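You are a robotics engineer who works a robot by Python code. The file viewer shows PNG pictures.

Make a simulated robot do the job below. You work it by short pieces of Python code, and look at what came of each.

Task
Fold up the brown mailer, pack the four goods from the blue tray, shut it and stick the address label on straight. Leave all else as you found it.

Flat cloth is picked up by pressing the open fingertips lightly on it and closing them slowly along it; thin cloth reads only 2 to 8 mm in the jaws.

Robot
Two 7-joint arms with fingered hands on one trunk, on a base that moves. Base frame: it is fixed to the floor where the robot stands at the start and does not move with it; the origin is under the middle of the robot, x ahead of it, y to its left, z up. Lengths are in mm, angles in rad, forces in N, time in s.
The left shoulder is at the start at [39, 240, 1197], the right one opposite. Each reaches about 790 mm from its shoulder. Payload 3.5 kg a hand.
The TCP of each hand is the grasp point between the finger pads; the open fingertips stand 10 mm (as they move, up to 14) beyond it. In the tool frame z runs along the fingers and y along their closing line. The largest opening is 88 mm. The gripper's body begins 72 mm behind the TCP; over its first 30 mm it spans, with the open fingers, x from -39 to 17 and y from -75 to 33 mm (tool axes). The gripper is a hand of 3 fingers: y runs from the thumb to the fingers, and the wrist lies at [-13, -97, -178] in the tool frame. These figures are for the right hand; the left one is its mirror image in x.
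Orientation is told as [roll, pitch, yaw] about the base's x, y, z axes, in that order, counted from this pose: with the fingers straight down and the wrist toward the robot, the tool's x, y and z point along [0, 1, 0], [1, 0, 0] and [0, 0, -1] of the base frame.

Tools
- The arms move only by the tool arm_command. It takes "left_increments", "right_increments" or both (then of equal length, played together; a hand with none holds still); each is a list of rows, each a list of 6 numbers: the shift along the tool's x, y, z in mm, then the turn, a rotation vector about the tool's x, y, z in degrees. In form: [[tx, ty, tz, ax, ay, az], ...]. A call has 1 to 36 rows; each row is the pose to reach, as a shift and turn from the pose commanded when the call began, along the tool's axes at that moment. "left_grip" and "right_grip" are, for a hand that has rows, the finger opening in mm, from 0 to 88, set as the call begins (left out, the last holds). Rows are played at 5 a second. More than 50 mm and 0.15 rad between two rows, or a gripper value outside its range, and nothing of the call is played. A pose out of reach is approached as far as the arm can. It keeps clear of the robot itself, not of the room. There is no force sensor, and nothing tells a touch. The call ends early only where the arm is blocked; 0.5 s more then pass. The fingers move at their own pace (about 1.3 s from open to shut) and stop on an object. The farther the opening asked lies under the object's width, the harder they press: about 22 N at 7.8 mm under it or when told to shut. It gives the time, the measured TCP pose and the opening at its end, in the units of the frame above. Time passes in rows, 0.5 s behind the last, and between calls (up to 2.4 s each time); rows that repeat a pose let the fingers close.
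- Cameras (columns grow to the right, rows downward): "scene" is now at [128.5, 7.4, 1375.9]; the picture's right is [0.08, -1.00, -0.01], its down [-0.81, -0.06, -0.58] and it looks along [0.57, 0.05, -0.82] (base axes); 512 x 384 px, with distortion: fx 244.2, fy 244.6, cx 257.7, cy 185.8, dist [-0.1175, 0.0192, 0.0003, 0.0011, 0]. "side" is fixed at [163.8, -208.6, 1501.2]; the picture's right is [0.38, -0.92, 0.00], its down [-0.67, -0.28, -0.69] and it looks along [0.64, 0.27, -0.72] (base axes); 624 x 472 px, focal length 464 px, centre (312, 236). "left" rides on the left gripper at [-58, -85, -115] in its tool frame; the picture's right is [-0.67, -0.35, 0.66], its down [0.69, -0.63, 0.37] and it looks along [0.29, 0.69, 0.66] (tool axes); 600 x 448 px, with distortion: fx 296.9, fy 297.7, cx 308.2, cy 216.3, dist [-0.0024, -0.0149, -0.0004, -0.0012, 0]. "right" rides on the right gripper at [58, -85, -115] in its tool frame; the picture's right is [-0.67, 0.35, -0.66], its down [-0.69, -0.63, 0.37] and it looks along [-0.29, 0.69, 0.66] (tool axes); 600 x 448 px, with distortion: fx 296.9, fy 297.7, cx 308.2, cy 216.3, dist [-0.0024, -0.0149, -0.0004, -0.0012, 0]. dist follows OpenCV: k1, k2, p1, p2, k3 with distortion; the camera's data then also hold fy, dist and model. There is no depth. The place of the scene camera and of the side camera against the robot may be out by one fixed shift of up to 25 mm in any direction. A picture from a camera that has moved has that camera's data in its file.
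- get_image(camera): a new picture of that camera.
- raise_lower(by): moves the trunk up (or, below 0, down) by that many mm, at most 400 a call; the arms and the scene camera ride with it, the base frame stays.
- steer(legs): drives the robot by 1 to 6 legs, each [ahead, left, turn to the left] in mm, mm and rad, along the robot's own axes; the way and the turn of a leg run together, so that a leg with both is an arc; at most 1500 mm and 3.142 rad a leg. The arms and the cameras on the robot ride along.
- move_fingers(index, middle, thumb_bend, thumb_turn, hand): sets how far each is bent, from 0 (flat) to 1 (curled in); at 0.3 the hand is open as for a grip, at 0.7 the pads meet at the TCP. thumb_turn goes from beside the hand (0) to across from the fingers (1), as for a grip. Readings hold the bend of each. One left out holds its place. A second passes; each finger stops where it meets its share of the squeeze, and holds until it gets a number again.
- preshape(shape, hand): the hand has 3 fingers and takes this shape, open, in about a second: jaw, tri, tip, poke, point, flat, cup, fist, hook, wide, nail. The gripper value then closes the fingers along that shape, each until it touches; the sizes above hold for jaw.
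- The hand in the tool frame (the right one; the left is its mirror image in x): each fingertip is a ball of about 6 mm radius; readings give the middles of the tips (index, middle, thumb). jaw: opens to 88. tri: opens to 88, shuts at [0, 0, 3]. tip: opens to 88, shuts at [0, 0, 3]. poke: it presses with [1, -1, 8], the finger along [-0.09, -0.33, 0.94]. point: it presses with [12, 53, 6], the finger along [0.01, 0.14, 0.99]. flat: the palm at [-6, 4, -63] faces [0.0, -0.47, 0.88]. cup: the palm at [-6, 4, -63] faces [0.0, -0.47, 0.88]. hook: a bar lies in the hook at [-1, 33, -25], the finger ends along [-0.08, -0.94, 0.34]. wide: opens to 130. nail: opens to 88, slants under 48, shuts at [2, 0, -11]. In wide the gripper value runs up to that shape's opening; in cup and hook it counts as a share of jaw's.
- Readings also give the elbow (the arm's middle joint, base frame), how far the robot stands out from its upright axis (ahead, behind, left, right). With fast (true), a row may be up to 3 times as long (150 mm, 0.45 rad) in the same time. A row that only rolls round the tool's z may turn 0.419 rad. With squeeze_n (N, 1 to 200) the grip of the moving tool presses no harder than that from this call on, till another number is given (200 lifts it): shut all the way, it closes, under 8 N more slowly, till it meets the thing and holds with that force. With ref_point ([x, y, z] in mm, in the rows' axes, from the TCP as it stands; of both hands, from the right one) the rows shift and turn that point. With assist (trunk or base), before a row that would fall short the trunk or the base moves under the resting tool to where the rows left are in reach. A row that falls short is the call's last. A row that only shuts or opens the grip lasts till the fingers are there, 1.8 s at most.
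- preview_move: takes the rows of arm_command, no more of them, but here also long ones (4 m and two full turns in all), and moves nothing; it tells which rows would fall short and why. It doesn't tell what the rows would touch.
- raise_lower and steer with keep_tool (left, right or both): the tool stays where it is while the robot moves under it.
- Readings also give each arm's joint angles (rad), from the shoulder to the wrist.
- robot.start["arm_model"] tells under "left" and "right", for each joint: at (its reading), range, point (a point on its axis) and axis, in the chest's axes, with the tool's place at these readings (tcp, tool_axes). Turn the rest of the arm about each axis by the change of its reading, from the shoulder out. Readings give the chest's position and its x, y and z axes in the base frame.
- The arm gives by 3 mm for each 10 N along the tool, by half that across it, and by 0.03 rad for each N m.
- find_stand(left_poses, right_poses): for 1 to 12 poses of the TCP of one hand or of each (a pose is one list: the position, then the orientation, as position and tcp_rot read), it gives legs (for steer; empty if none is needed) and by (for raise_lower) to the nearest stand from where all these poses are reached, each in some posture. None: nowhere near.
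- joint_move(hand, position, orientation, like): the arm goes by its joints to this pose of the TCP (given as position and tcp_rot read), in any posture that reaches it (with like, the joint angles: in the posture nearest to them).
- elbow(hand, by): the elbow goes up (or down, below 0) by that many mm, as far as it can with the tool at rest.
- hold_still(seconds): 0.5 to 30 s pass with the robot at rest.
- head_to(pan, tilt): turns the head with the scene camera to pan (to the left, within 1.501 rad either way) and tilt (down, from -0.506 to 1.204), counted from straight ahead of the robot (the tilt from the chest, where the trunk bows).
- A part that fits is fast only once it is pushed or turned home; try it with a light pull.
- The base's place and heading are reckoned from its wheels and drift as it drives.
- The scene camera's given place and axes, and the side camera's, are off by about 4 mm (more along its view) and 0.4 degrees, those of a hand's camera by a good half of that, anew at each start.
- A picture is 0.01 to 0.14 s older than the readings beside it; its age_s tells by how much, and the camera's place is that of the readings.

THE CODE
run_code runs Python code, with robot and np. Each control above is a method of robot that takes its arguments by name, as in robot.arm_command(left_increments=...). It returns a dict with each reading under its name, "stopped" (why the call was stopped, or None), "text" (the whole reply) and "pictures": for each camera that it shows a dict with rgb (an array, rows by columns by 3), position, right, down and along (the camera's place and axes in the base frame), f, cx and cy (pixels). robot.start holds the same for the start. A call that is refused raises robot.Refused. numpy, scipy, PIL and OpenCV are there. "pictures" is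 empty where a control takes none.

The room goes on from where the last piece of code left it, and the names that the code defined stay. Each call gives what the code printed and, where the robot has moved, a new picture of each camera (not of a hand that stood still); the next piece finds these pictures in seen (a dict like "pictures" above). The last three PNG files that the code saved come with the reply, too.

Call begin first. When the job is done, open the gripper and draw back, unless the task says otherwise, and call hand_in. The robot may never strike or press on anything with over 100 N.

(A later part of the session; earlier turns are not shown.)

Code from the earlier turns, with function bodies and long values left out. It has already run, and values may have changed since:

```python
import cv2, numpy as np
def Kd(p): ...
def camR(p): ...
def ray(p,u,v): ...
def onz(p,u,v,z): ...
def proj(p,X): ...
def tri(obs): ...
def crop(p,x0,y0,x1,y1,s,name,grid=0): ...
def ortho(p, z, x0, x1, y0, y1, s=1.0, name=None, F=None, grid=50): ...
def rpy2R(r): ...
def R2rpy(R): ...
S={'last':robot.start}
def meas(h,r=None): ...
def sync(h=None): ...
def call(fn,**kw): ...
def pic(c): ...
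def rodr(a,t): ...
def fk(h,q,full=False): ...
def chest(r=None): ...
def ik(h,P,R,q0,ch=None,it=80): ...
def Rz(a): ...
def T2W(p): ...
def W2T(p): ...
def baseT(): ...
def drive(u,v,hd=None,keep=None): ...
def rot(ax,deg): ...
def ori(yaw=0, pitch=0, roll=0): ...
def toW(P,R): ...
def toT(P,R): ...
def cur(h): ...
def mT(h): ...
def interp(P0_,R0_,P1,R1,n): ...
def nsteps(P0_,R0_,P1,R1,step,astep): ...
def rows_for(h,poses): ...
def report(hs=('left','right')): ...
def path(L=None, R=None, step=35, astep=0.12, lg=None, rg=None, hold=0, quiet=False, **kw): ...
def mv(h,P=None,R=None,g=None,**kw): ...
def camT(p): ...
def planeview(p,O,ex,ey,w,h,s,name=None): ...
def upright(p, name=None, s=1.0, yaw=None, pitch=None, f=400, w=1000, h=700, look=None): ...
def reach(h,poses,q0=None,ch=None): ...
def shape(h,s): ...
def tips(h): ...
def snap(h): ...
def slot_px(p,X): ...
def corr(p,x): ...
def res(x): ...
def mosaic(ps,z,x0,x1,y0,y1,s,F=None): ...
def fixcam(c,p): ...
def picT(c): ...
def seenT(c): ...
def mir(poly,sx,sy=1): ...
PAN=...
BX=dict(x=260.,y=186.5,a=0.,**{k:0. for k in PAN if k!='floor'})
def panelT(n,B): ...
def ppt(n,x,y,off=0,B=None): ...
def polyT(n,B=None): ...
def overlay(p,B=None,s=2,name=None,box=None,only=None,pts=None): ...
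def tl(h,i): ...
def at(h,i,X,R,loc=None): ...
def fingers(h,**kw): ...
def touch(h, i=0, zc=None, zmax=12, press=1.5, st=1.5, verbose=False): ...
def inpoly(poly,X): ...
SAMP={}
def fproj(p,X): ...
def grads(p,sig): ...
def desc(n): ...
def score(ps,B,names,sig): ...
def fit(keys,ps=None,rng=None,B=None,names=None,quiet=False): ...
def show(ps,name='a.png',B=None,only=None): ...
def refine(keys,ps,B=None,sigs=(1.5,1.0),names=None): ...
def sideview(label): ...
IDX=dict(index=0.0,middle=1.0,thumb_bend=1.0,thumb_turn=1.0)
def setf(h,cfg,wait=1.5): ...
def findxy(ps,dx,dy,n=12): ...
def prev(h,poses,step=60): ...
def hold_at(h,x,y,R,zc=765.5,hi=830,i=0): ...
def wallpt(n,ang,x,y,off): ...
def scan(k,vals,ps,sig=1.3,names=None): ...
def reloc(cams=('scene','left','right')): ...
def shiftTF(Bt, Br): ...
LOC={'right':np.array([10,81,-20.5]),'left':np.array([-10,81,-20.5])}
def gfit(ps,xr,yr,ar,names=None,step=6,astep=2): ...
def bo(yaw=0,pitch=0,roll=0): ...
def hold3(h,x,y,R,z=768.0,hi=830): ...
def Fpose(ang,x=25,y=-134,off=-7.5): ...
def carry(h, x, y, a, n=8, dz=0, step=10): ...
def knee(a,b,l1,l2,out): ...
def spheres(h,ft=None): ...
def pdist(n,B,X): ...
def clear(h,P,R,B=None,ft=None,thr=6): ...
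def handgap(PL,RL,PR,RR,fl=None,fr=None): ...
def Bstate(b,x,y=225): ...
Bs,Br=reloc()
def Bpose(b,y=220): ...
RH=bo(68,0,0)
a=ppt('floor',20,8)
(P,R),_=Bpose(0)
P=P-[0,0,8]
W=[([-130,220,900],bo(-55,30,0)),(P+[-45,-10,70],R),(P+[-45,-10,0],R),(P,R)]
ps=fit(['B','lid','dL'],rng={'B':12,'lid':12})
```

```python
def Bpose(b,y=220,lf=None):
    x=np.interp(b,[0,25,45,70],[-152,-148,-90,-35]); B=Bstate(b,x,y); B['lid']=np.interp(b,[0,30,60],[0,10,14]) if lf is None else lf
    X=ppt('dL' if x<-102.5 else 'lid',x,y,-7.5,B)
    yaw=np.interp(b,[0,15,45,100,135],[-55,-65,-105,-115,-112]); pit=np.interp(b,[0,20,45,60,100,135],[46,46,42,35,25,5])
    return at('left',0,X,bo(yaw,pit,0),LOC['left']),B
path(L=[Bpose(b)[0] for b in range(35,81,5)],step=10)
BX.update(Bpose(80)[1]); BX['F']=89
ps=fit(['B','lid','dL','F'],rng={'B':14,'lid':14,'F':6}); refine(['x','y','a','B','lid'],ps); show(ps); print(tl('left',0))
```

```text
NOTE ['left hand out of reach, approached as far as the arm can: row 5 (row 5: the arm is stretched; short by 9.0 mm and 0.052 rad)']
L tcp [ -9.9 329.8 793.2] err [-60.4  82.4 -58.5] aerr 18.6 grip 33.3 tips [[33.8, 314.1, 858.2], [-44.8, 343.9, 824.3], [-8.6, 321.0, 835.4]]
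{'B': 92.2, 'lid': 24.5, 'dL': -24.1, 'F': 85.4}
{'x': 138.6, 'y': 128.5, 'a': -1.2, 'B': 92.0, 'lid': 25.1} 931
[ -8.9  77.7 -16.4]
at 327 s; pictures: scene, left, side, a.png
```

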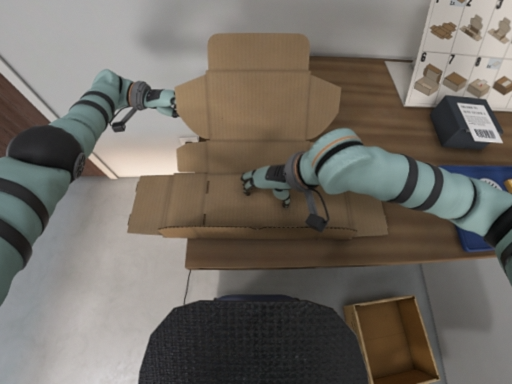

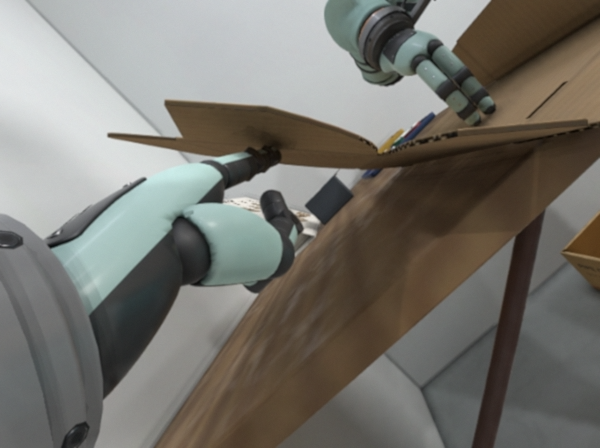

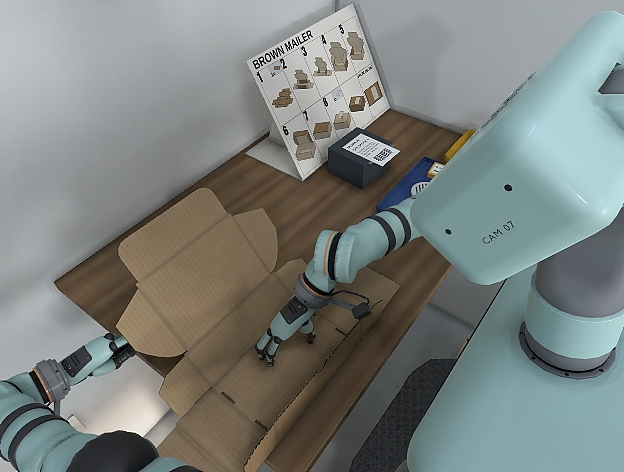

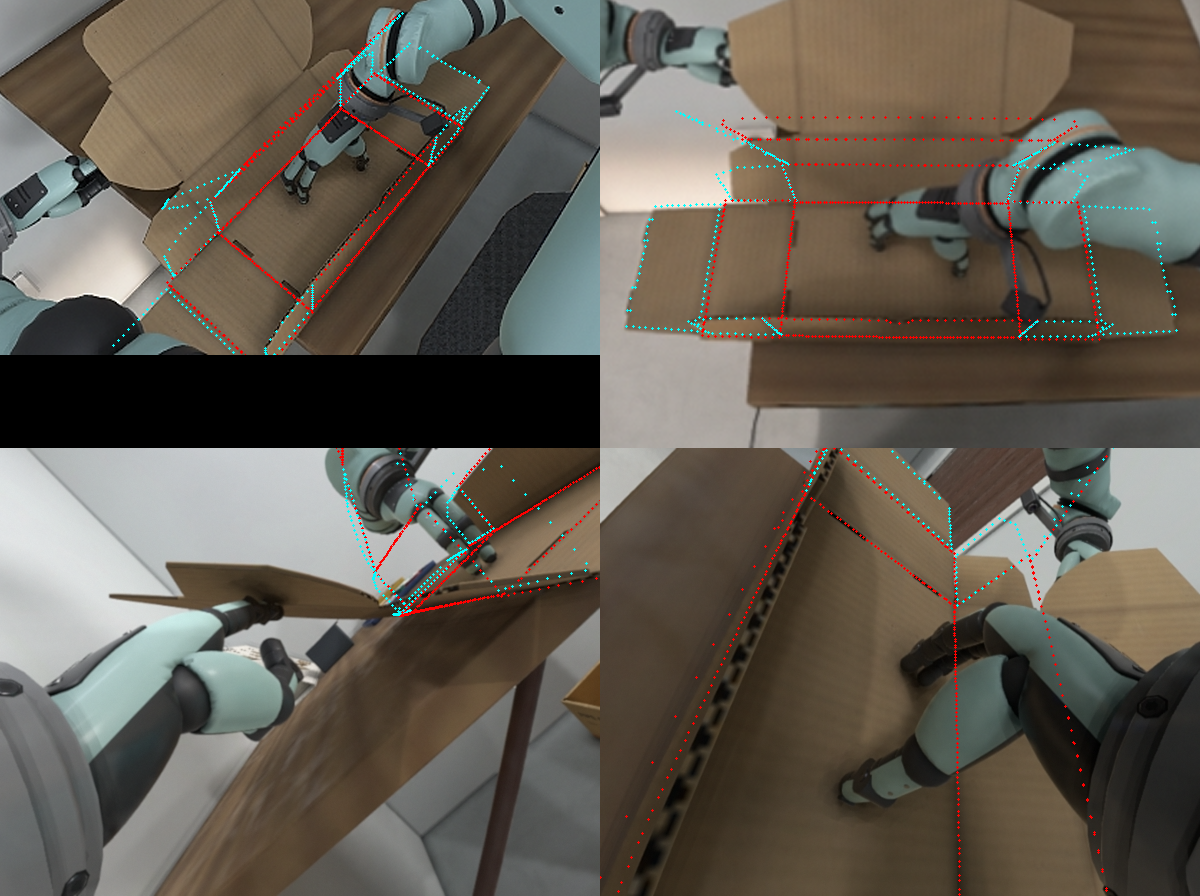

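```python
BX.update({k:Bs[k] for k in 'xya'}); BX['F']=88
def Bpose(b,y=220,lf=None):
    x=np.interp(b,[0,25,40,50,75],[-152,-148,-105,-85,-35]); B=Bstate(b,x,y); B['lid']=np.interp(b,[0,30,60],[0,10,14]) if lf is None else lf
    X=ppt('dL' if x<-102.5 else 'lid',x,y,-7.5,B)
    yaw=np.interp(b,[0,15,42,55,80,100,135],[-55,-65,-92,-96,-110,-115,-112]); pit=np.interp(b,[0,20,45,60,100,135],[46,46,43,38,25,5])
    return at('left',0,X,bo(yaw,pit,0),LOC['left']),B
Wp=[Bpose(b)[0] for b in range(45,81,5)]
prev('left',Wp)
if path(L=Wp,step=10):
    BX.update(Bpose(80)[1])
    ps=fit(['B','lid','dL','F'],rng={'B':14,'lid':14,'F':6}); refine(['x','y','a','B','lid'],ps); show(ps); print(tl('left',0))
```

```text
left 8 every row is in reach
L tcp [ 50.8 244.1 850.6] err [-0.3 -1.5  0.5] aerr 0.2 grip 32.0 tips [[102.3, 220.1, 902.1], [26.0, 262.4, 888.4], [57.9, 231.8, 891.3]]
{'B': 81.9, 'lid': 8.2, 'dL': -17.9, 'F': 81.5}
{'x': 144.9, 'y': 125.9, 'a': -6.8, 'B': 81.3, 'lid': 7.6} 1303
[ -3.4  75.2 -14.5]
at 331 s; pictures: scene, left, side, a.png
```

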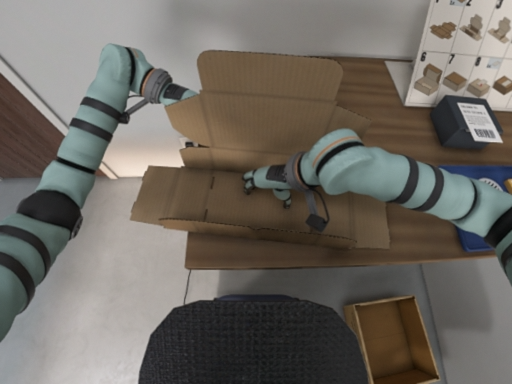

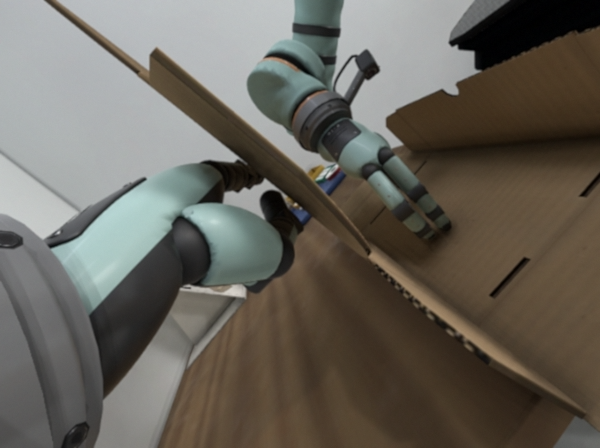

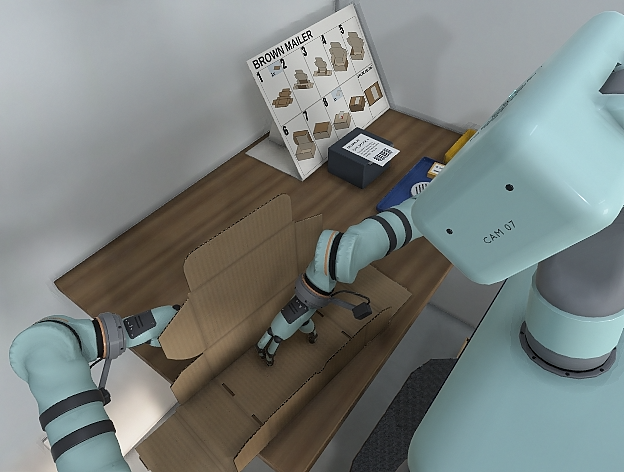

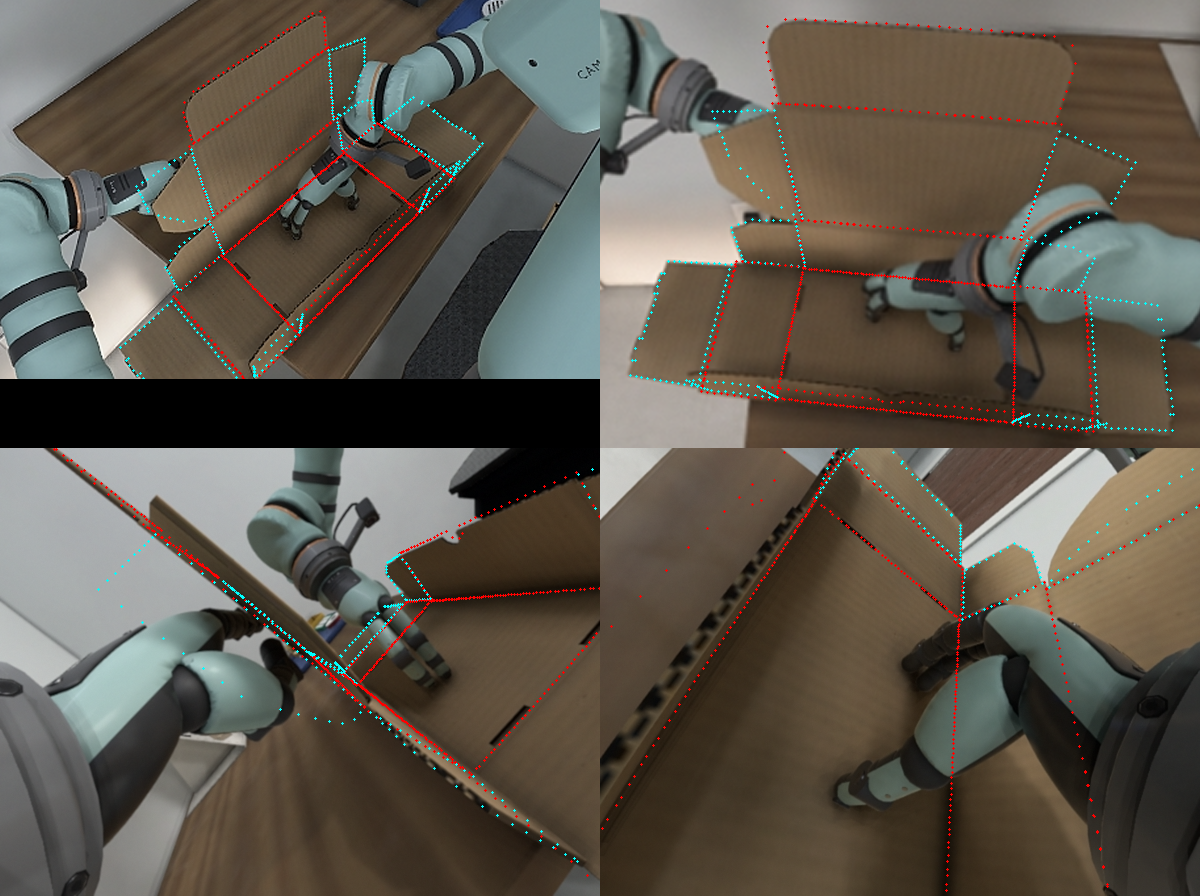

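```python
BX['dL']=0; BX['F']=88
def Bpose(b,y=220,lf=8,x=-42):
    B={**BX,'B':b,'lid':lf}; X=ppt('lid',x,y,-6,B)
    yaw=np.interp(b,[40,55,80,100,135],[-85,-90,-105,-110,-108]); pit=np.interp(b,[45,60,100,135],[43,38,25,5])
    return at('left',0,X,bo(yaw,pit,0),LOC['left']),B
for b in (90,95,100): print(b,clear('right',*mT('right'),Bpose(b)[1],thr=12))
path(L=[Bpose(b)[0] for b in (85,90,95)],step=8)
Wp=[Bpose(b,lf=0)[0] for b in (85,70,55,45)]
prev('left',Wp)
path(L=Wp,step=15)
ps=[picT(c) for c in ('side','scene','left','right')]; BX.update(B=52,lid=0)
fit(['B','lid','dL','F'],ps,rng={'B':14,'lid':8,'F':4,'dL':8}); refine(['x','y','a','B','lid','F'],ps); show(ps)
```

```text
90 {'idxtip/floor': 0, 'midtip/floor': 2, 'thtip/floor': 1, 'wrist/lid': 9, 'wrist/dR': 9, 'idxtip/table': 2, 'midtip/table': 3, 'thtip/table': 2}
95 {'idxtip/floor': 0, 'midtip/floor': 2, 'thtip/floor': 1, 'wrist/lid': -8, 'wrist/tuck': -5, 'wrist/dR': -8, 'idxtip/table': 2, 'midtip/table': 3, 'thtip/table': 2}
100 {'idxtip/floor': 0, 'midtip/floor': 2, 'thtip/floor': 1, 'palm/lid': 11, 'wrist/lid': -25, 'wrist/tuck': -21, 'wrist/dR': -26, 'idxtip/table': 2, 'midtip/table': 3, 'thtip/table': 2}
L tcp [ 57.6 217.8 856.4] err [ 0.9 -2.3  1.2] aerr 0.5 grip 34.6 tips [[108.7, 179.6, 910.3], [37.4, 236.4, 896.8], [67.2, 203.7, 896.0]]
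left 4 every row is in reach
L tcp [ 81.  319.4 793.3] err [ 1.1 -3.5  0.7] aerr 0.5 grip 35.9 tips [[123.7, 306.2, 864.9], [44.8, 329.8, 824.3], [82.9, 310.2, 835.4]]
{'B': 59.0, 'lid': -1.7, 'dL': 11.8, 'F': 89.1}
{'x': 145.1, 'y': 124.2, 'a': -6.3, 'B': 57.4, 'lid': 0.3, 'F': 90.5} 1486
at 336 s; pictures: scene, left, side, a.png
```

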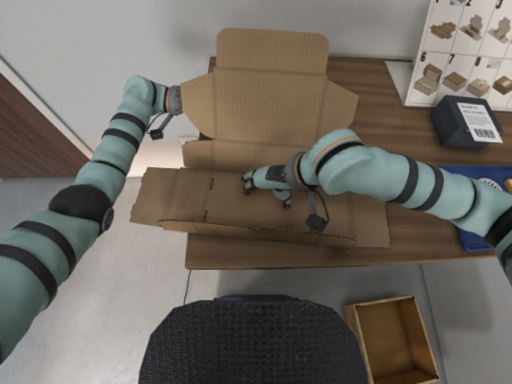

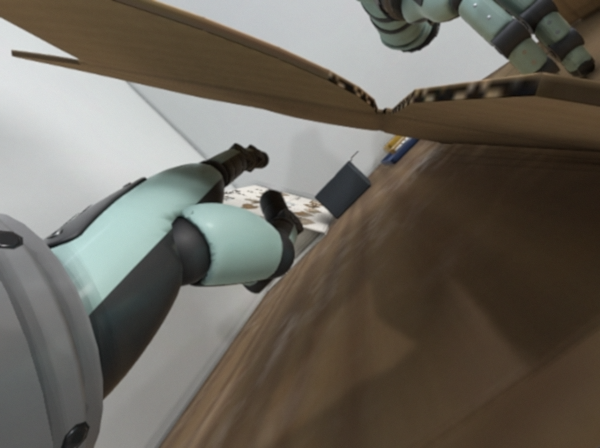

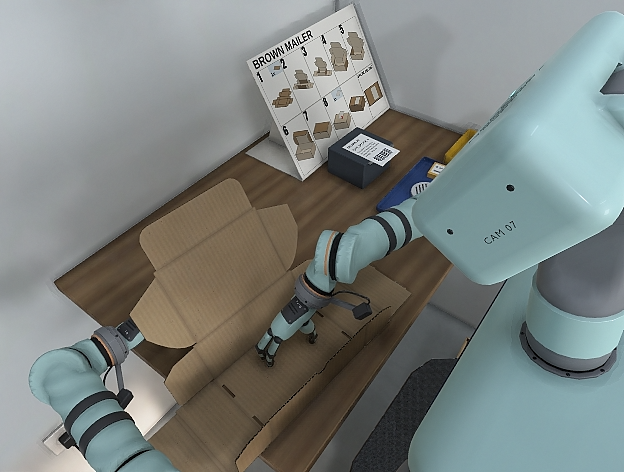

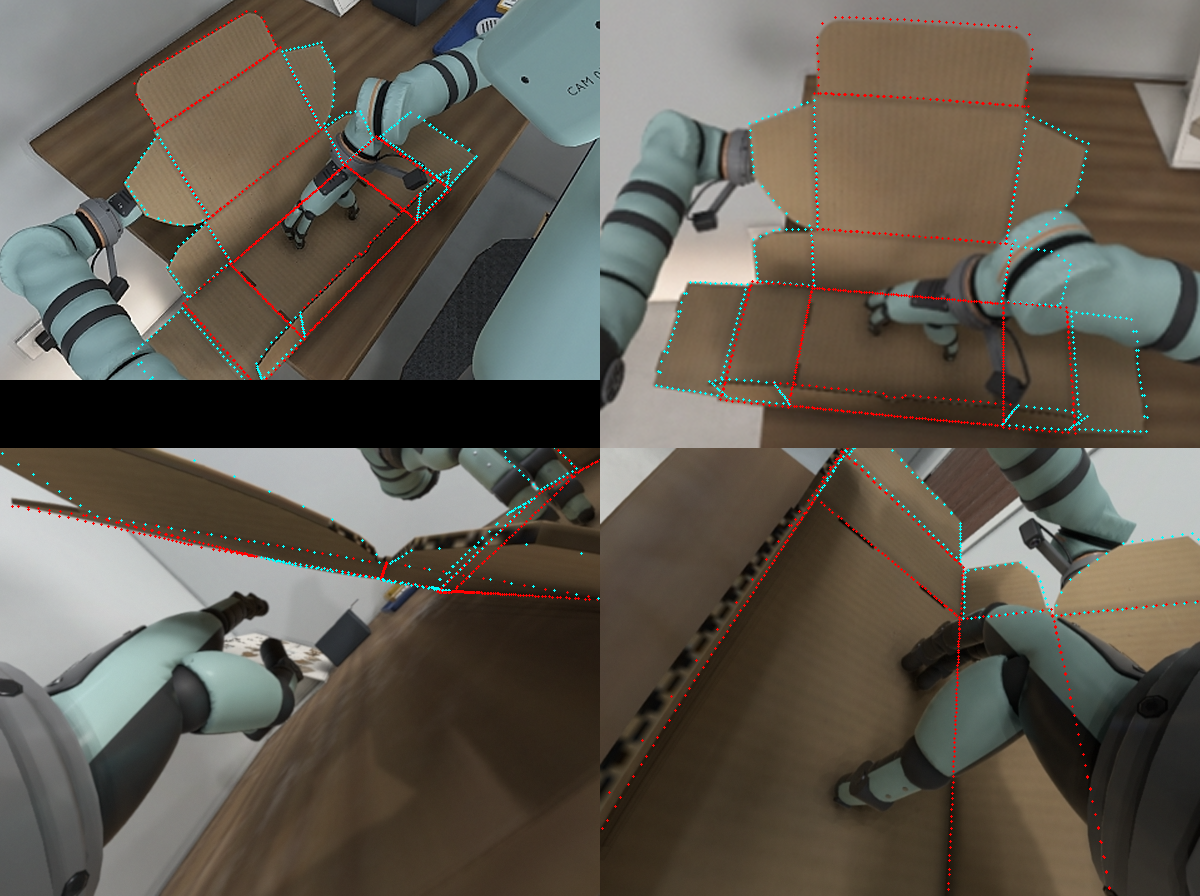

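```python
P,R=cur('right'); path(R=[(P+[0,0,40],R),(P+[90,-10,110],bo(80,10,0))],quiet=True)
FLAT=dict(index=0.0,middle=0.0,thumb_bend=0.33,thumb_turn=0.1)
setf('right',FLAT,2)
RH=bo(90,19,0); mid=(tl('right',0)+tl('right',1))/2
a=ppt('floor',15,-16,8.5); Ph,_=at('right',0,a,RH,mid)
for b in (57,120,133): print(clear('right',Ph,RH,{**BX,'B':b,'lid':8},thr=10))
Wp=[(Ph+[30,0,110],RH),(Ph+[0,0,25],RH),(Ph,RH)]
prev('right',Wp); reach('right',Wp)
```

```text
right [0.0, 0.01, 0.32, 0.44] [[10.4, 81.2, -20.6], [-8.8, 89.2, -15.0], [65.2, -41.7, -21.8]]
{'idx/floor': 9, 'idxtip/floor': 3, 'mid/floor': 4, 'midtip/floor': 0, 'th/eFR': 6, 'th/SR': -8, 'idxtip/table': 4, 'mid/table': 6, 'midtip/table': 2, 'th/table': -9, 'thtip/table': -6}
{'idx/floor': 9, 'idxtip/floor': 3, 'mid/floor': 4, 'midtip/floor': 0, 'th/eFR': 6, 'th/SR': -8, 'idxtip/table': 4, 'mid/table': 6, 'midtip/table': 2, 'th/table': -9, 'thtip/table': -6}
{'idx/floor': 9, 'idxtip/floor': 3, 'mid/floor': 4, 'midtip/floor': 0, 'th/eFR': 6, 'palm/dR': 10, 'wrist/dR': 4, 'th/SR': -8, 'idxtip/table': 4, 'mid/table': 6, 'midtip/table': 2, 'th/table': -9, 'thtip/table': -6}
right 4 every row is in reach
right [262.6  99.2 835.6] err (0, 0) q [0.49, 1.21, -0.55, 2.27, 1.97, -0.9, -0.51] elbow [632.9 -89.  977.3]
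right [232.6  99.2 750.6] err (0, 0) q [0.45, 0.99, -0.7, 2.11, 1.76, -0.86, -0.61] elbow [599.3 -91.3 915.7]
right [232.6  99.2 725.6] err (0, 0) q [0.42, 0.95, -0.71, 2.04, 1.76, -0.85, -0.69] elbow [592.  -97.1 903.4]
at 341 s; pictures: scene, right, side
```

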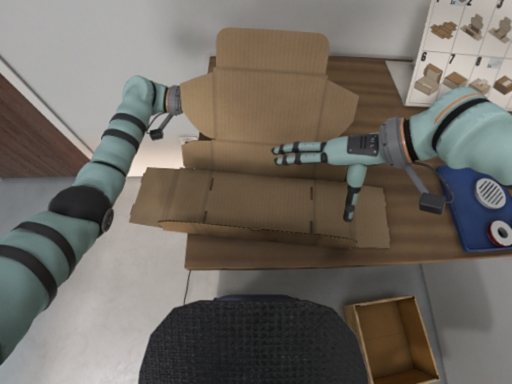

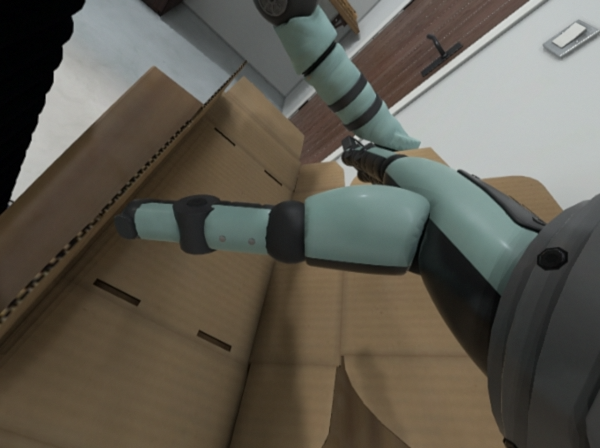

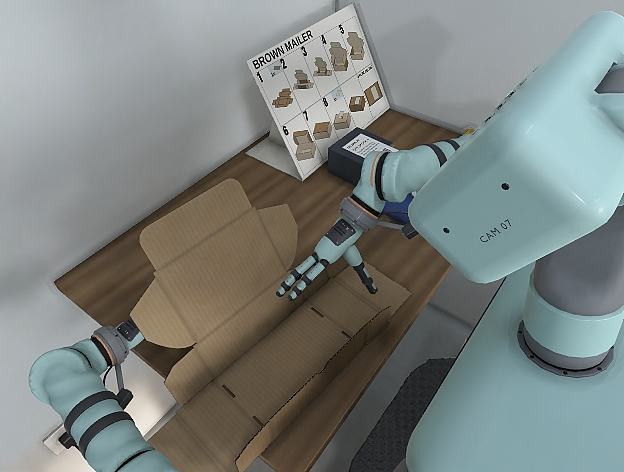

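```python
shape('right','flat'); call('hold_still',seconds=2.5); print(S['last']['right_fingertips'])
mid=(tl('right',0)+tl('right',1))/2; Ph,_=at('right',0,a,RH,mid)
for b in (57,133): print(clear('right',Ph,RH,{**BX,'B':b,'lid':8},thr=10))
```

```text
[[10.4, 81.2, -20.6], [-8.8, 89.2, -15.0], [34.2, 46.5, -38.7]]
{'idx/floor': 9, 'idxtip/floor': 3, 'mid/floor': 4, 'midtip/floor': 0, 'th/floor': 9, 'thtip/floor': 8, 'idxtip/table': 4, 'mid/table': 6, 'midtip/table': 2, 'thtip/table': 10}
{'idx/floor': 9, 'idxtip/floor': 3, 'mid/floor': 4, 'midtip/floor': 0, 'th/floor': 9, 'thtip/floor': 8, 'palm/dR': 10, 'wrist/dR': 4, 'idxtip/table': 4, 'mid/table': 6, 'midtip/table': 2, 'thtip/table': 10}
at 344 s; pictures: scene, right, side
```

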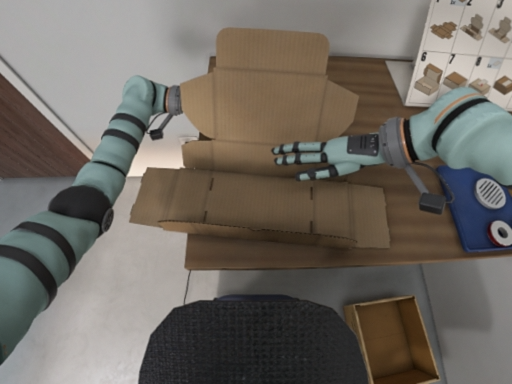

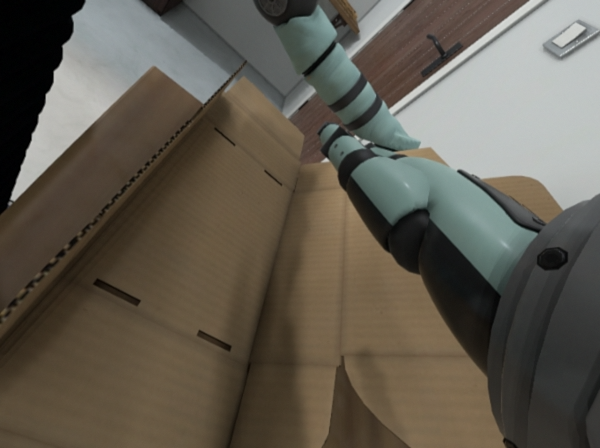

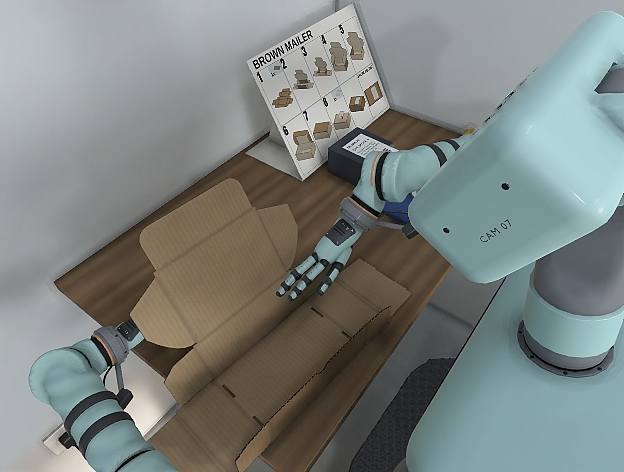

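```python
path(R=[(Ph+[30,0,110],RH),(Ph+[0,0,25],RH)],quiet=True)
path(R=[(Ph+[0,0,-1],RH)],step=6)
r=fingers('right',index=0.4,middle=0.4); call('hold_still',seconds=1); report(['right']); print(S['last']['right_bend'])
```

```text
R tcp [233.7  98.7 723.7] err [ 1.1 -0.5 -0.9] aerr 0.2 grip 0.0 tips [[163.1, 95.8, 769.9], [155.8, 115.9, 767.2], [199.0, 68.0, 775.5]]
right [0.06, 0.05, 0.72, 0.04] [[6.8, 75.3, -13.9], [-9.9, 83.1, -10.9], [34.2, 46.5, -38.7]]
R tcp [231.6  99.3 727.4] err [-1.   0.1  2.8] aerr 1.1 grip 31.3 tips [[165.2, 99.2, 766.2], [158.6, 116.7, 766.1], [197.8, 68.2, 779.5]]
[0.06, 0.06, 0.73, 0.05]
at 350 s; pictures: scene, right, side
```

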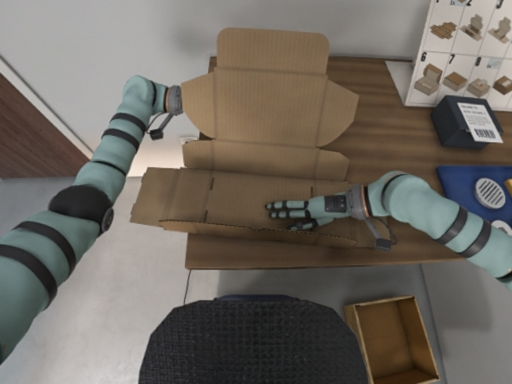

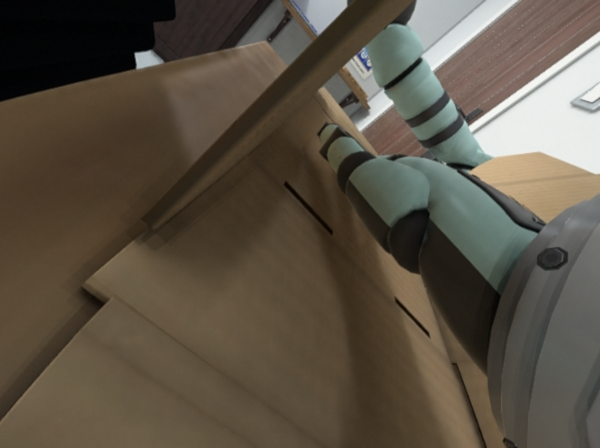

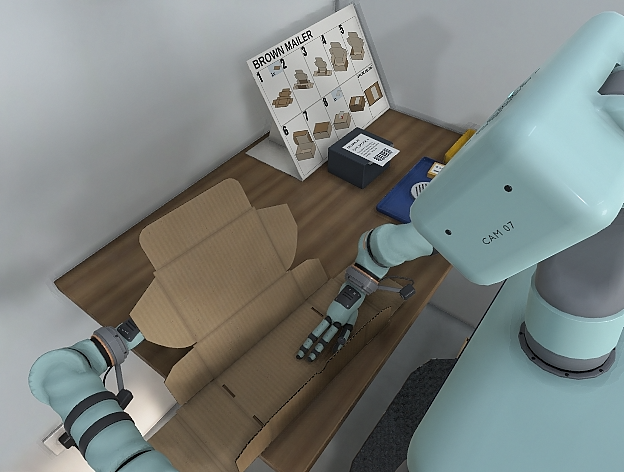

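```python
Wp=[Bpose(b,lf=min(8,(b-50)*.25),x=-30)[0] for b in range(52,116,7)]
prev('left',Wp)
if path(L=Wp,step=10):
    BX.update(B=115,lid=8)
    ps=fit(['B','lid'],rng={'B':12,'lid':10}); refine(['x','y','a','B','lid'],ps); show(ps); print(tl('left',0)); report(['right'])
```

```text
left 10 every row is in reach
L tcp [ 55.5 167.8 852. ] err [ 0.4 -3.4 -0.3] aerr 0.4 grip 36.1 tips [[115.7, 126.0, 894.2], [42.0, 183.0, 896.4], [71.1, 150.5, 888.4]]
{'B': 117.4, 'lid': 2.5}
{'x': 144.5, 'y': 125.1, 'a': -6.6, 'B': 118.1, 'lid': 1.9} 1340
[-11.7  81.2 -20.5]
R tcp [231.6  99.5 727.4] err [-1.1  0.3  2.8] aerr 1.1 grip 31.1 tips [[165.2, 99.4, 766.2], [158.6, 116.8, 766.1], [197.7, 68.4, 779.5]]
at 355 s; pictures: scene, left, side, a.png
```

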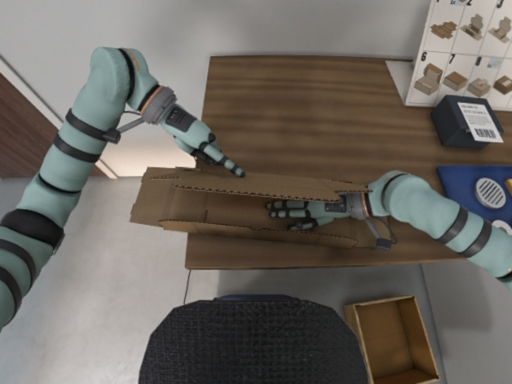

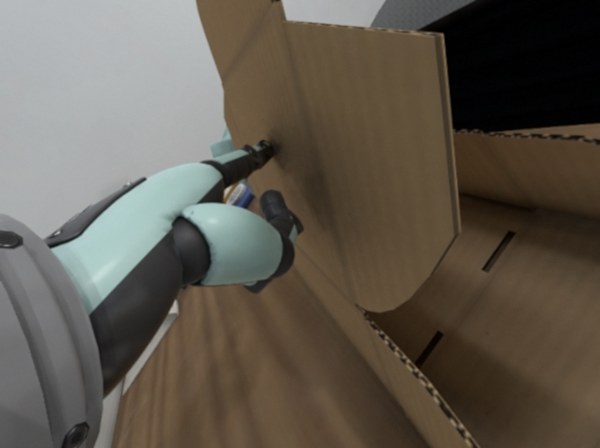

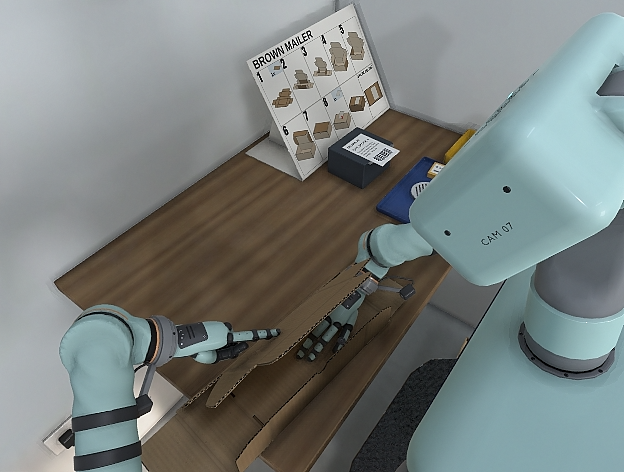

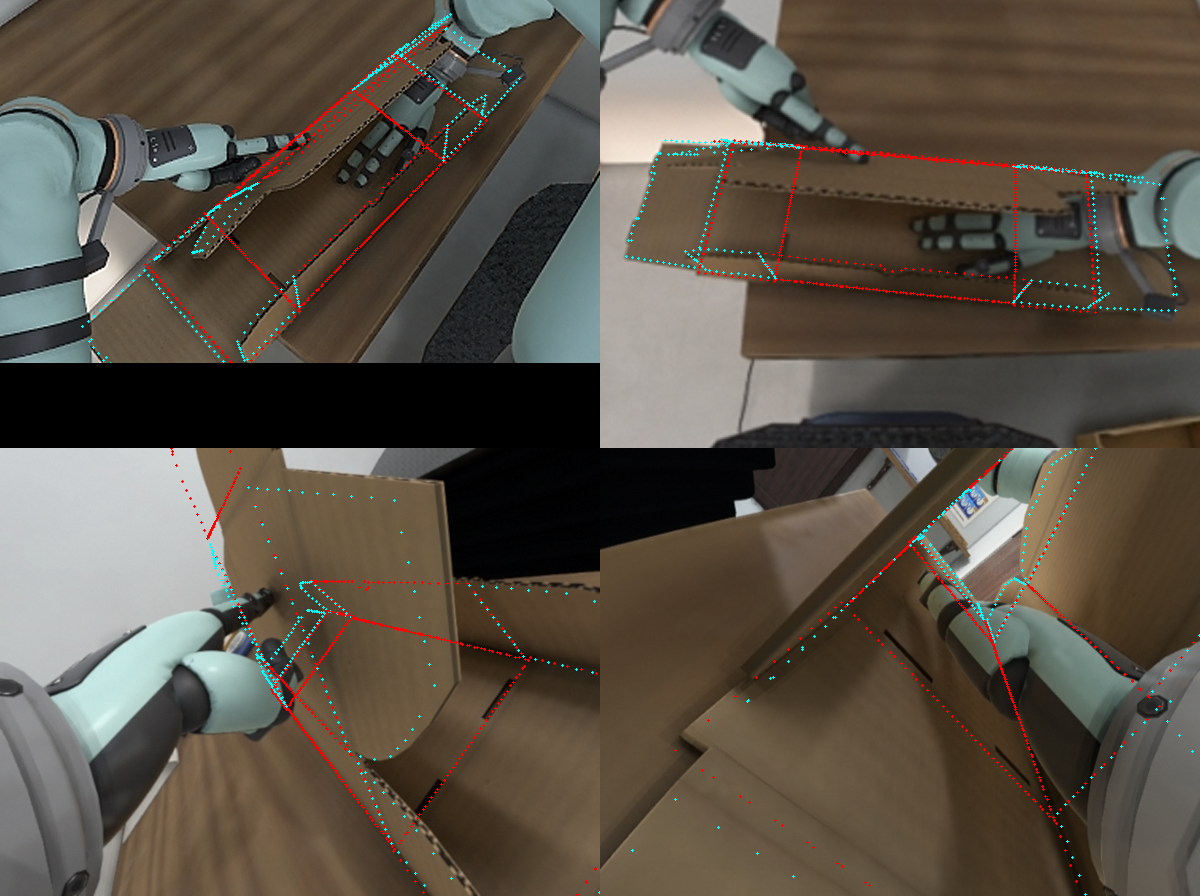

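```python
def score(ps,B,names,sig):
    Ts={n:panelT(n,B) for n in PAN}
    X=np.vstack([SAMP[n][0]@Ts[n][0].T+Ts[n][1] for n in names]); D=np.vstack([SAMP[n][1]@Ts[n][0].T for n in names]); tot=0
    N=np.vstack([np.tile(Ts[n][0][:,2],(len(SAMP[n][0]),1)) for n in names])
    for p in ps:
        uv,ok=fproj(p,X); uv2,_=fproj(p,X+D); o=p['position']
        for n,(R,t) in Ts.items():
            if n[0]=='T': continue
            ol=R.T@(o-t); Xl=(X-t)@R; c_=(np.abs(Xl[:,2])>2.5)&(Xl[:,2]*ol[2]<0)&ok
            if c_.any():
                s=ol[2]/(ol[2]-Xl[c_,2]); ok[np.where(c_)[0][inpoly(PAN[n][3],ol[:2]+(Xl[c_,:2]-ol[:2])*s[:,None])]]=False
        if not ok.any(): continue
        t_=(uv2-uv)[ok]; t_/=np.linalg.norm(t_,axis=1)[:,None]+1e-9; gx,gy=grads(p,sig); m=uv[ok].astype(np.float32)
        V=X[ok]-o; V/=np.linalg.norm(V,axis=1)[:,None]
        w=np.clip(0.3+np.abs((V*N[ok]).sum(1))/0.12,0,1)*np.linalg.norm(np.cross(V,D[ok]),axis=1)
        a=cv2.remap(gx,m[:,:1],m[:,1:],cv2.INTER_LINEAR)[:,0]; b=cv2.remap(gy,m[:,:1],m[:,1:],cv2.INTER_LINEAR)[:,0]
        gn=np.abs(-a*t_[:,1]+b*t_[:,0]); gt=np.abs(a*t_[:,0]+b*t_[:,1])
        tot+=(w*(np.tanh(np.maximum(gn-gt,0)/0.06)-0.15)).sum()
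    return tot
def scan2(k1,v1,k2,v2,ps,sig=1.5):
    nm=[n for n in desc(k1) if n[0]!='T']
    sc=sorted([(round(score(ps,{**BX,k1:a,k2:b},nm,sig)),float(a),float(b)) for a in v1 for b in v2],reverse=True); print(sc[:5]); BX[k1],BX[k2]=sc[0][1:]
scan2('B',np.arange(104,122,1.5),'lid',np.arange(2,28,2),ps)
path(L=[Bpose(b,lf=14,x=-30)[0] for b in (118,123,127)],step=6)
ps=[picT(c) for c in ('side','scene','left','right')]
scan2('B',np.arange(116,138,1.5),'lid',np.arange(2,28,2),ps); show(ps,'b.png')
path(L=[Bpose(b,lf=l,x=-30)[0] for b,l in ((120,12),(105,6),(90,0),(75,0),(68,0))],step=14)
ps=[picT(c) for c in ('side','scene','left','right')]
scan2('B',np.arange(74,102,1.5),'lid',np.arange(-8,14,2),ps); show(ps)
```

```text
[(222, 117.5, 8.0), (209, 119.0, 6.0), (205, 117.5, 12.0), (205, 116.0, 10.0), (202, 120.5, 4.0)]
L tcp [ 46.  139.7 837. ] err [-0.5 -2.4 -1.9] aerr 0.3 grip 41.7 tips [[117.5, 101.7, 881.2], [37.2, 152.5, 883.3], [65.4, 120.7, 870.6]]
[(232, 122.0, 16.0), (226, 120.5, 18.0), (219, 123.5, 14.0), (209, 126.5, 10.0), (208, 125.0, 12.0)]
L tcp [ 79.3 279.9 834.5] err [-0.7 -3.3  0.5] aerr 0.5 grip 36.6 tips [[129.3, 255.8, 897.9], [50.1, 295.7, 870.2], [83.9, 269.3, 875.8]]
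[(229, 90.5, 0.0), (228, 89.0, 2.0), (218, 84.5, 10.0), (217, 93.5, -4.0), (212, 86.0, 8.0)]
at 360 s; pictures: scene, left, side, b.png, a.png
```

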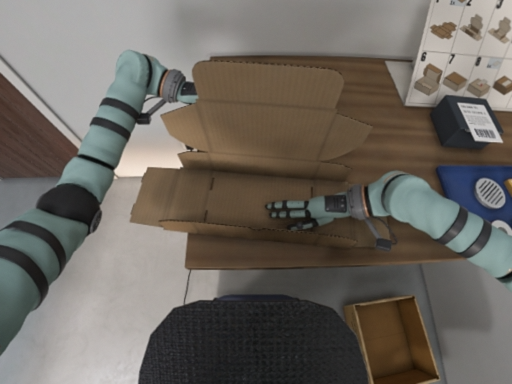

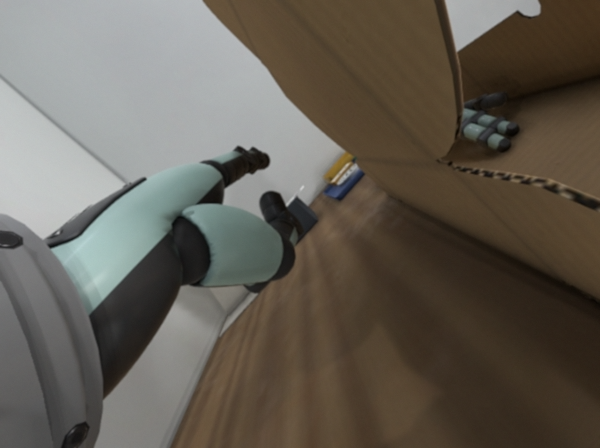

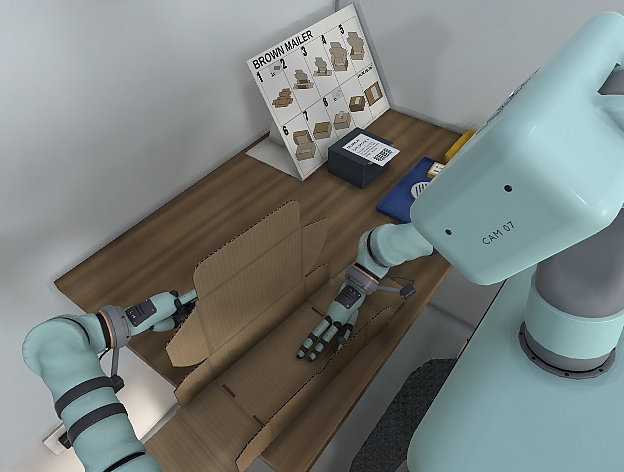

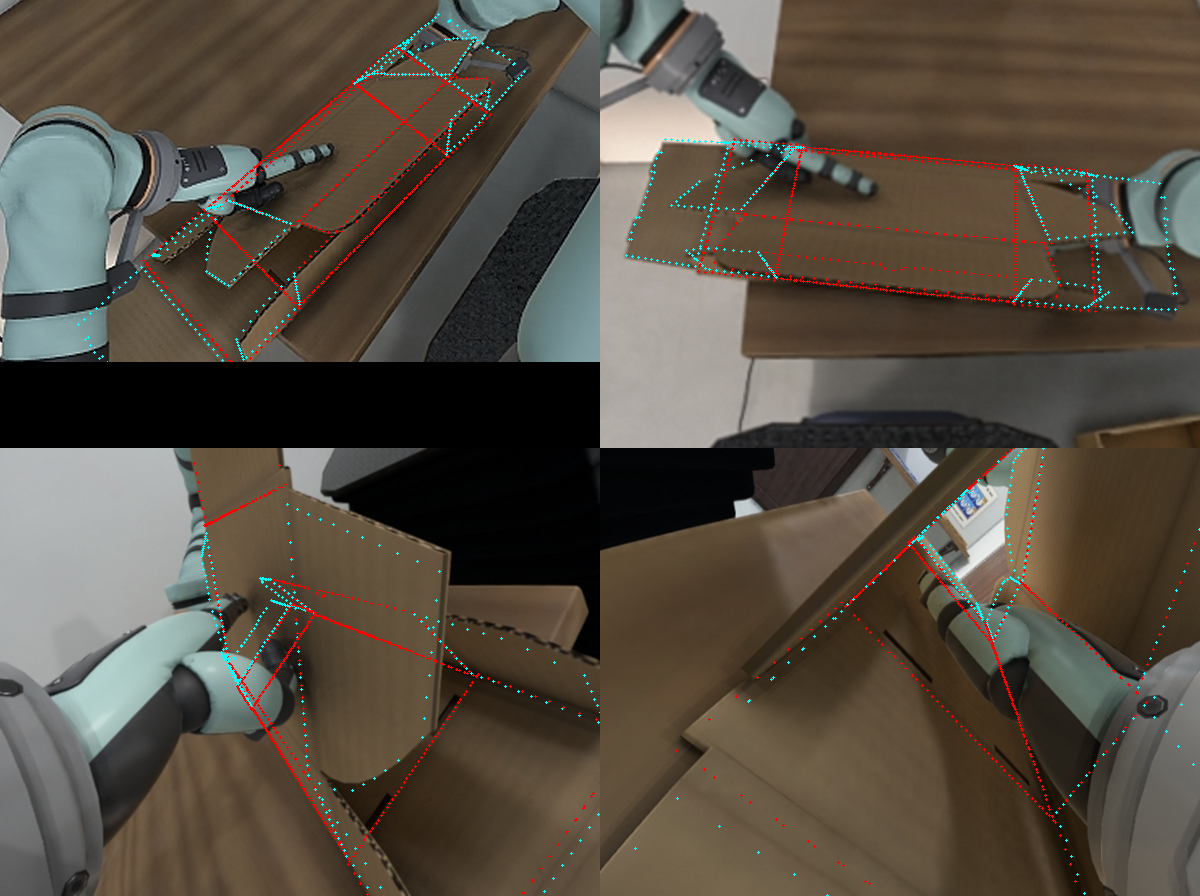

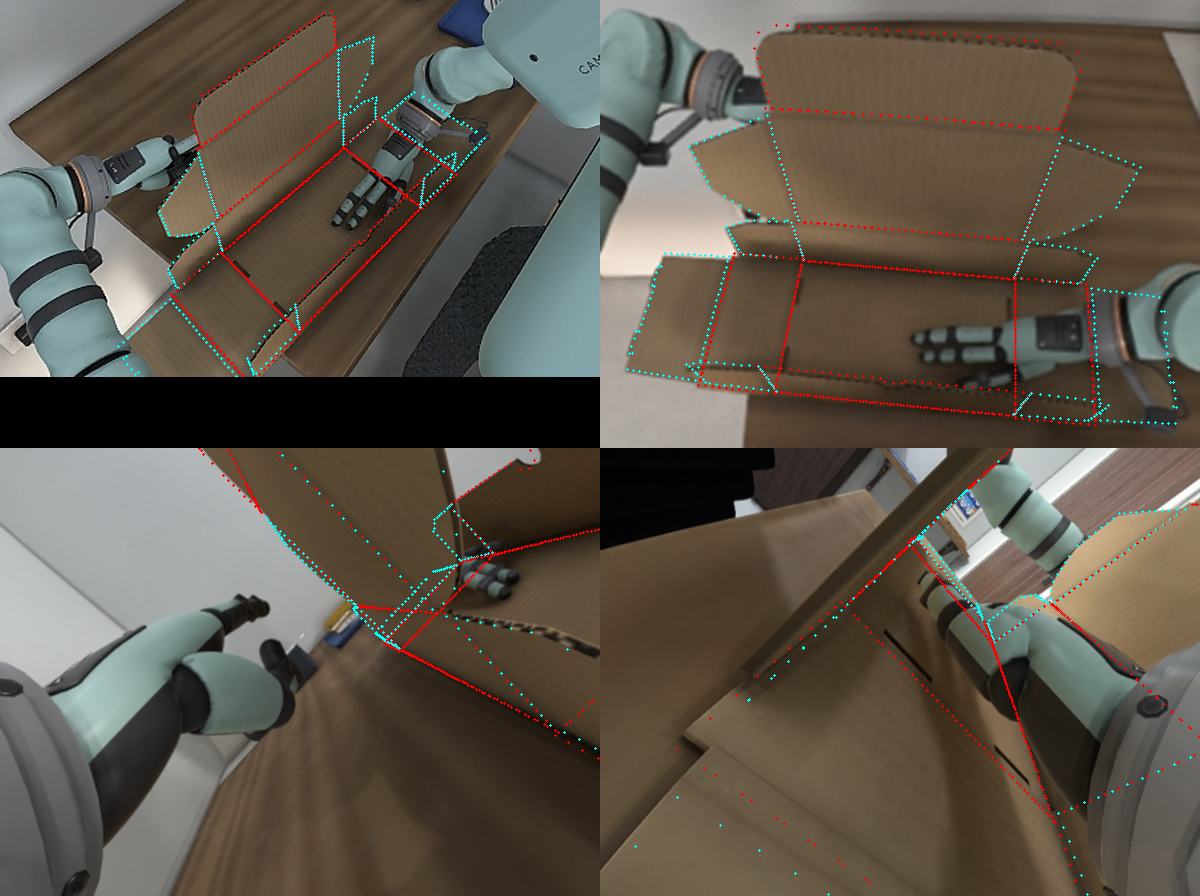

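```python
BX.update(B=88.5,lid=2.5)
def Epose(n,th,r=52,z=38,off=-7):
    s=-1 if n[2]=='L' else 1; f=-1 if n[1]=='F' else 1; h='left' if s<0 else 'right'
    B={**BX,n:th}; X=ppt(n,s*(109.5+r),f*(71+z),off,B)
    yaw=s*(90+f*np.interp(th,[0,60,90,130],[20,10,0,-15]))
    return at(h,0,X,bo(yaw,3,0),LOC[h]),B
(P,R),_=Epose('eFL',-8)
W=[(cur('left')[0]+[-90,0,0],None),([-110,230,880],bo(-90,20,0)),(P+[-30,0,90],R),(P+[-10,-4,0],R),(P,R)]
last=cur('left')
for P1,R1 in W:
    R1=last[1] if R1 is None else R1
    print([clear('left',*q) for q in interp(*last,np.array(P1,float),R1,4)]); last=(np.array(P1,float),R1)
for th in (0,30,60,90,120,130):
    q,B=Epose('eFL',th); print(th,clear('left',*q,B),handgap(*q,*mT('right')))
W[0]=(W[0][0],cur('left')[1])
prev('left',W+[Epose('eFL',t)[0] for t in range(0,131,20)])
```

```text
[{}, {}, {}, {}]
[{}, {}, {}, {}]
[{}, {}, {}, {}]
[{}, {}, {}, {}]
[{}, {}, {}, {}]
0 {'idx/eFL': 2, 'idxtip/eFL': 0} (181, 'idxtip', 'midtip')
30 {'idx/eFL': 5, 'idxtip/eFL': 0} (169, 'idxtip', 'midtip')
60 {'idxtip/eFL': 0} (149, 'idxtip', 'midtip')
90 {'idxtip/eFL': 0} (124, 'idxtip', 'midtip')
120 {'idxtip/eFL': 0} (98, 'idxtip', 'midtip')
130 {'idxtip/eFL': 0} (91, 'idxtip', 'midtip')
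left 19 every row is in reach
at 360 s; pictures: scene, side
```

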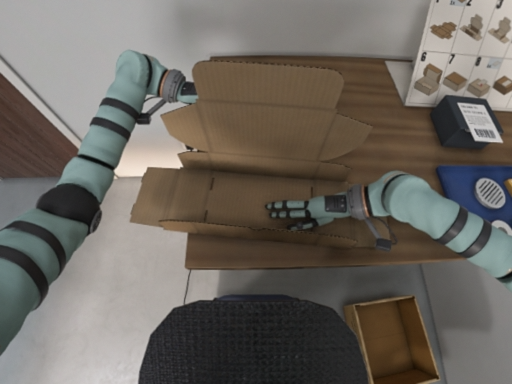

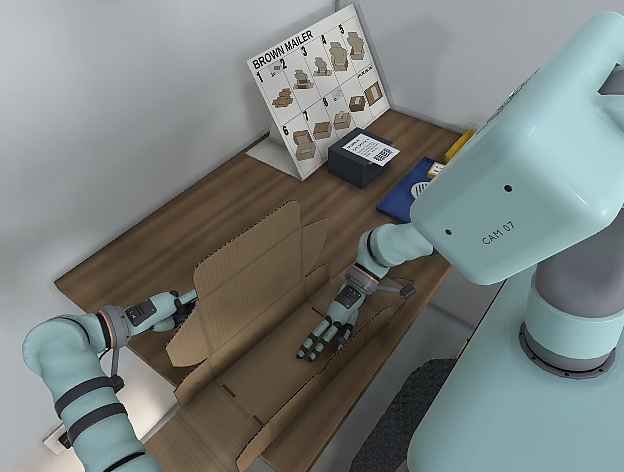

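```python
def chk(h,W,B=None,thr=3,ft=None,start=None):
    last=start or cur(h); res={}
    for P1,R1 in W:
        R1=last[1] if R1 is None else R1; P1=last[0] if P1 is None else np.array(P1,float)
        for q in interp(*last,P1,R1,nsteps(*last,P1,R1,12,0.1)):
            for k,v in clear(h,*q,B,ft,thr).items(): res[k]=min(res.get(k,99),v)
        last=(P1,R1)
    return res
def full(h,W):
    last=cur(h); out=[]
    for P1,R1 in W:
        last=(last[0] if P1 is None else np.array(P1,float), last[1] if R1 is None else R1); out.append(last)
    return out
def inreach(h,W):
    seq=[];last=cur(h)
    for P,R in full(h,W): seq+=interp(*last,P,R,nsteps(*last,P,R,50,0.25)); last=(P,R)
    if len(seq)>36: seq=[seq[int(i)] for i in np.linspace(0,len(seq)-1,36)]
    t=robot.preview_move(**{h+'_increments':rows_for(h,seq)})['text'].split('\n')[0]
    if 'every row' not in t: print(h,len(seq),t); return False
    return True
def go(h,W,thr=3,force=False,**kw):
    c=chk(h,W,thr=thr)
    if c: print('CLEARANCE',c)
    if (c and not force) or not inreach(h,W): print('not moved'); return False
    return path(**{'L' if h=='left' else 'R':W},**kw)
def look(): return [picT(c) for c in ('side','scene','left','right')]
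def scan1(k,lo,hi,ps,st=1.5):
    nm=[n for n in desc(k) if n[0]!='T']; v=np.arange(lo,hi+.1,st); sc=np.array([score(ps,{**BX,k:a},nm,1.4) for a in v])
    pk=[i for i in range(len(v)) if sc[i]>=sc[max(0,i-2):i+3].max()]; pk.sort(key=lambda i:-sc[i]); BX[k]=float(v[pk[0]])
    print(k,[(float(v[i]),int(sc[i])) for i in pk[:3]])
(P,R),_=Epose('eBL',-10)
if go('left',[(cur('left')[0]+[-70,0,0],None),(P+[-20,10,30],R),(P,R)]):
    for th in (0,30,60,90,120): q,B=Epose('eBL',th); print(th,clear('left',*q,B))
    path(L=[Epose('eBL',t)[0] for t in range(0,121,10)],step=9)
    ps=look(); refine(['x','y','a'],ps); scan1('eBL',90,135,ps); show(ps,'b.png'); print(tl('left',0))
    path(L=[Epose('eBL',t)[0] for t in (105,85,65,50)],step=12)
    ps=look(); scan1('eBL',55,110,ps); show(ps)
```

```text
L tcp [-71.9 274.9 774.8] err [-1.2 -0.6  0.2] aerr 0.5 grip 36.6 tips [[-5.0, 229.7, 798.9], [-75.5, 285.5, 822.3], [-50.6, 254.2, 805.8]]
0 {'idx/eBL': 2, 'idxtip/eBL': 0}
30 {'idx/eBL': 5, 'idxtip/eBL': 0}
60 {'idxtip/eBL': 0}
90 {'idxtip/eBL': 0}
120 {'idxtip/eBL': 0}
L tcp [-23.6 159.9 776.1] err [-1.6 -2.3 -0.1] aerr 0.5 grip 33.8 tips [[53.4, 155.6, 797.3], [-32.4, 167.1, 823.6], [5.2, 153.1, 807.2]]
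{'x': 145.5, 'y': 125.5, 'a': -4.7} 256
eBL [(132.0, 12), (121.5, 11), (90.0, 7)]
[ -9.9  77.5 -17.3]
L tcp [-73.7 204.6 775.1] err [-0.7 -1.6 -0.8] aerr 0.9 grip 35.6 tips [[-1.4, 171.8, 800.3], [-79.3, 214.1, 822.6], [-49.3, 187.6, 806.0]]
eBL [(98.5, 17), (77.5, 14), (82.0, 13)]
at 371 s; pictures: scene, left, side, b.png, a.png
```

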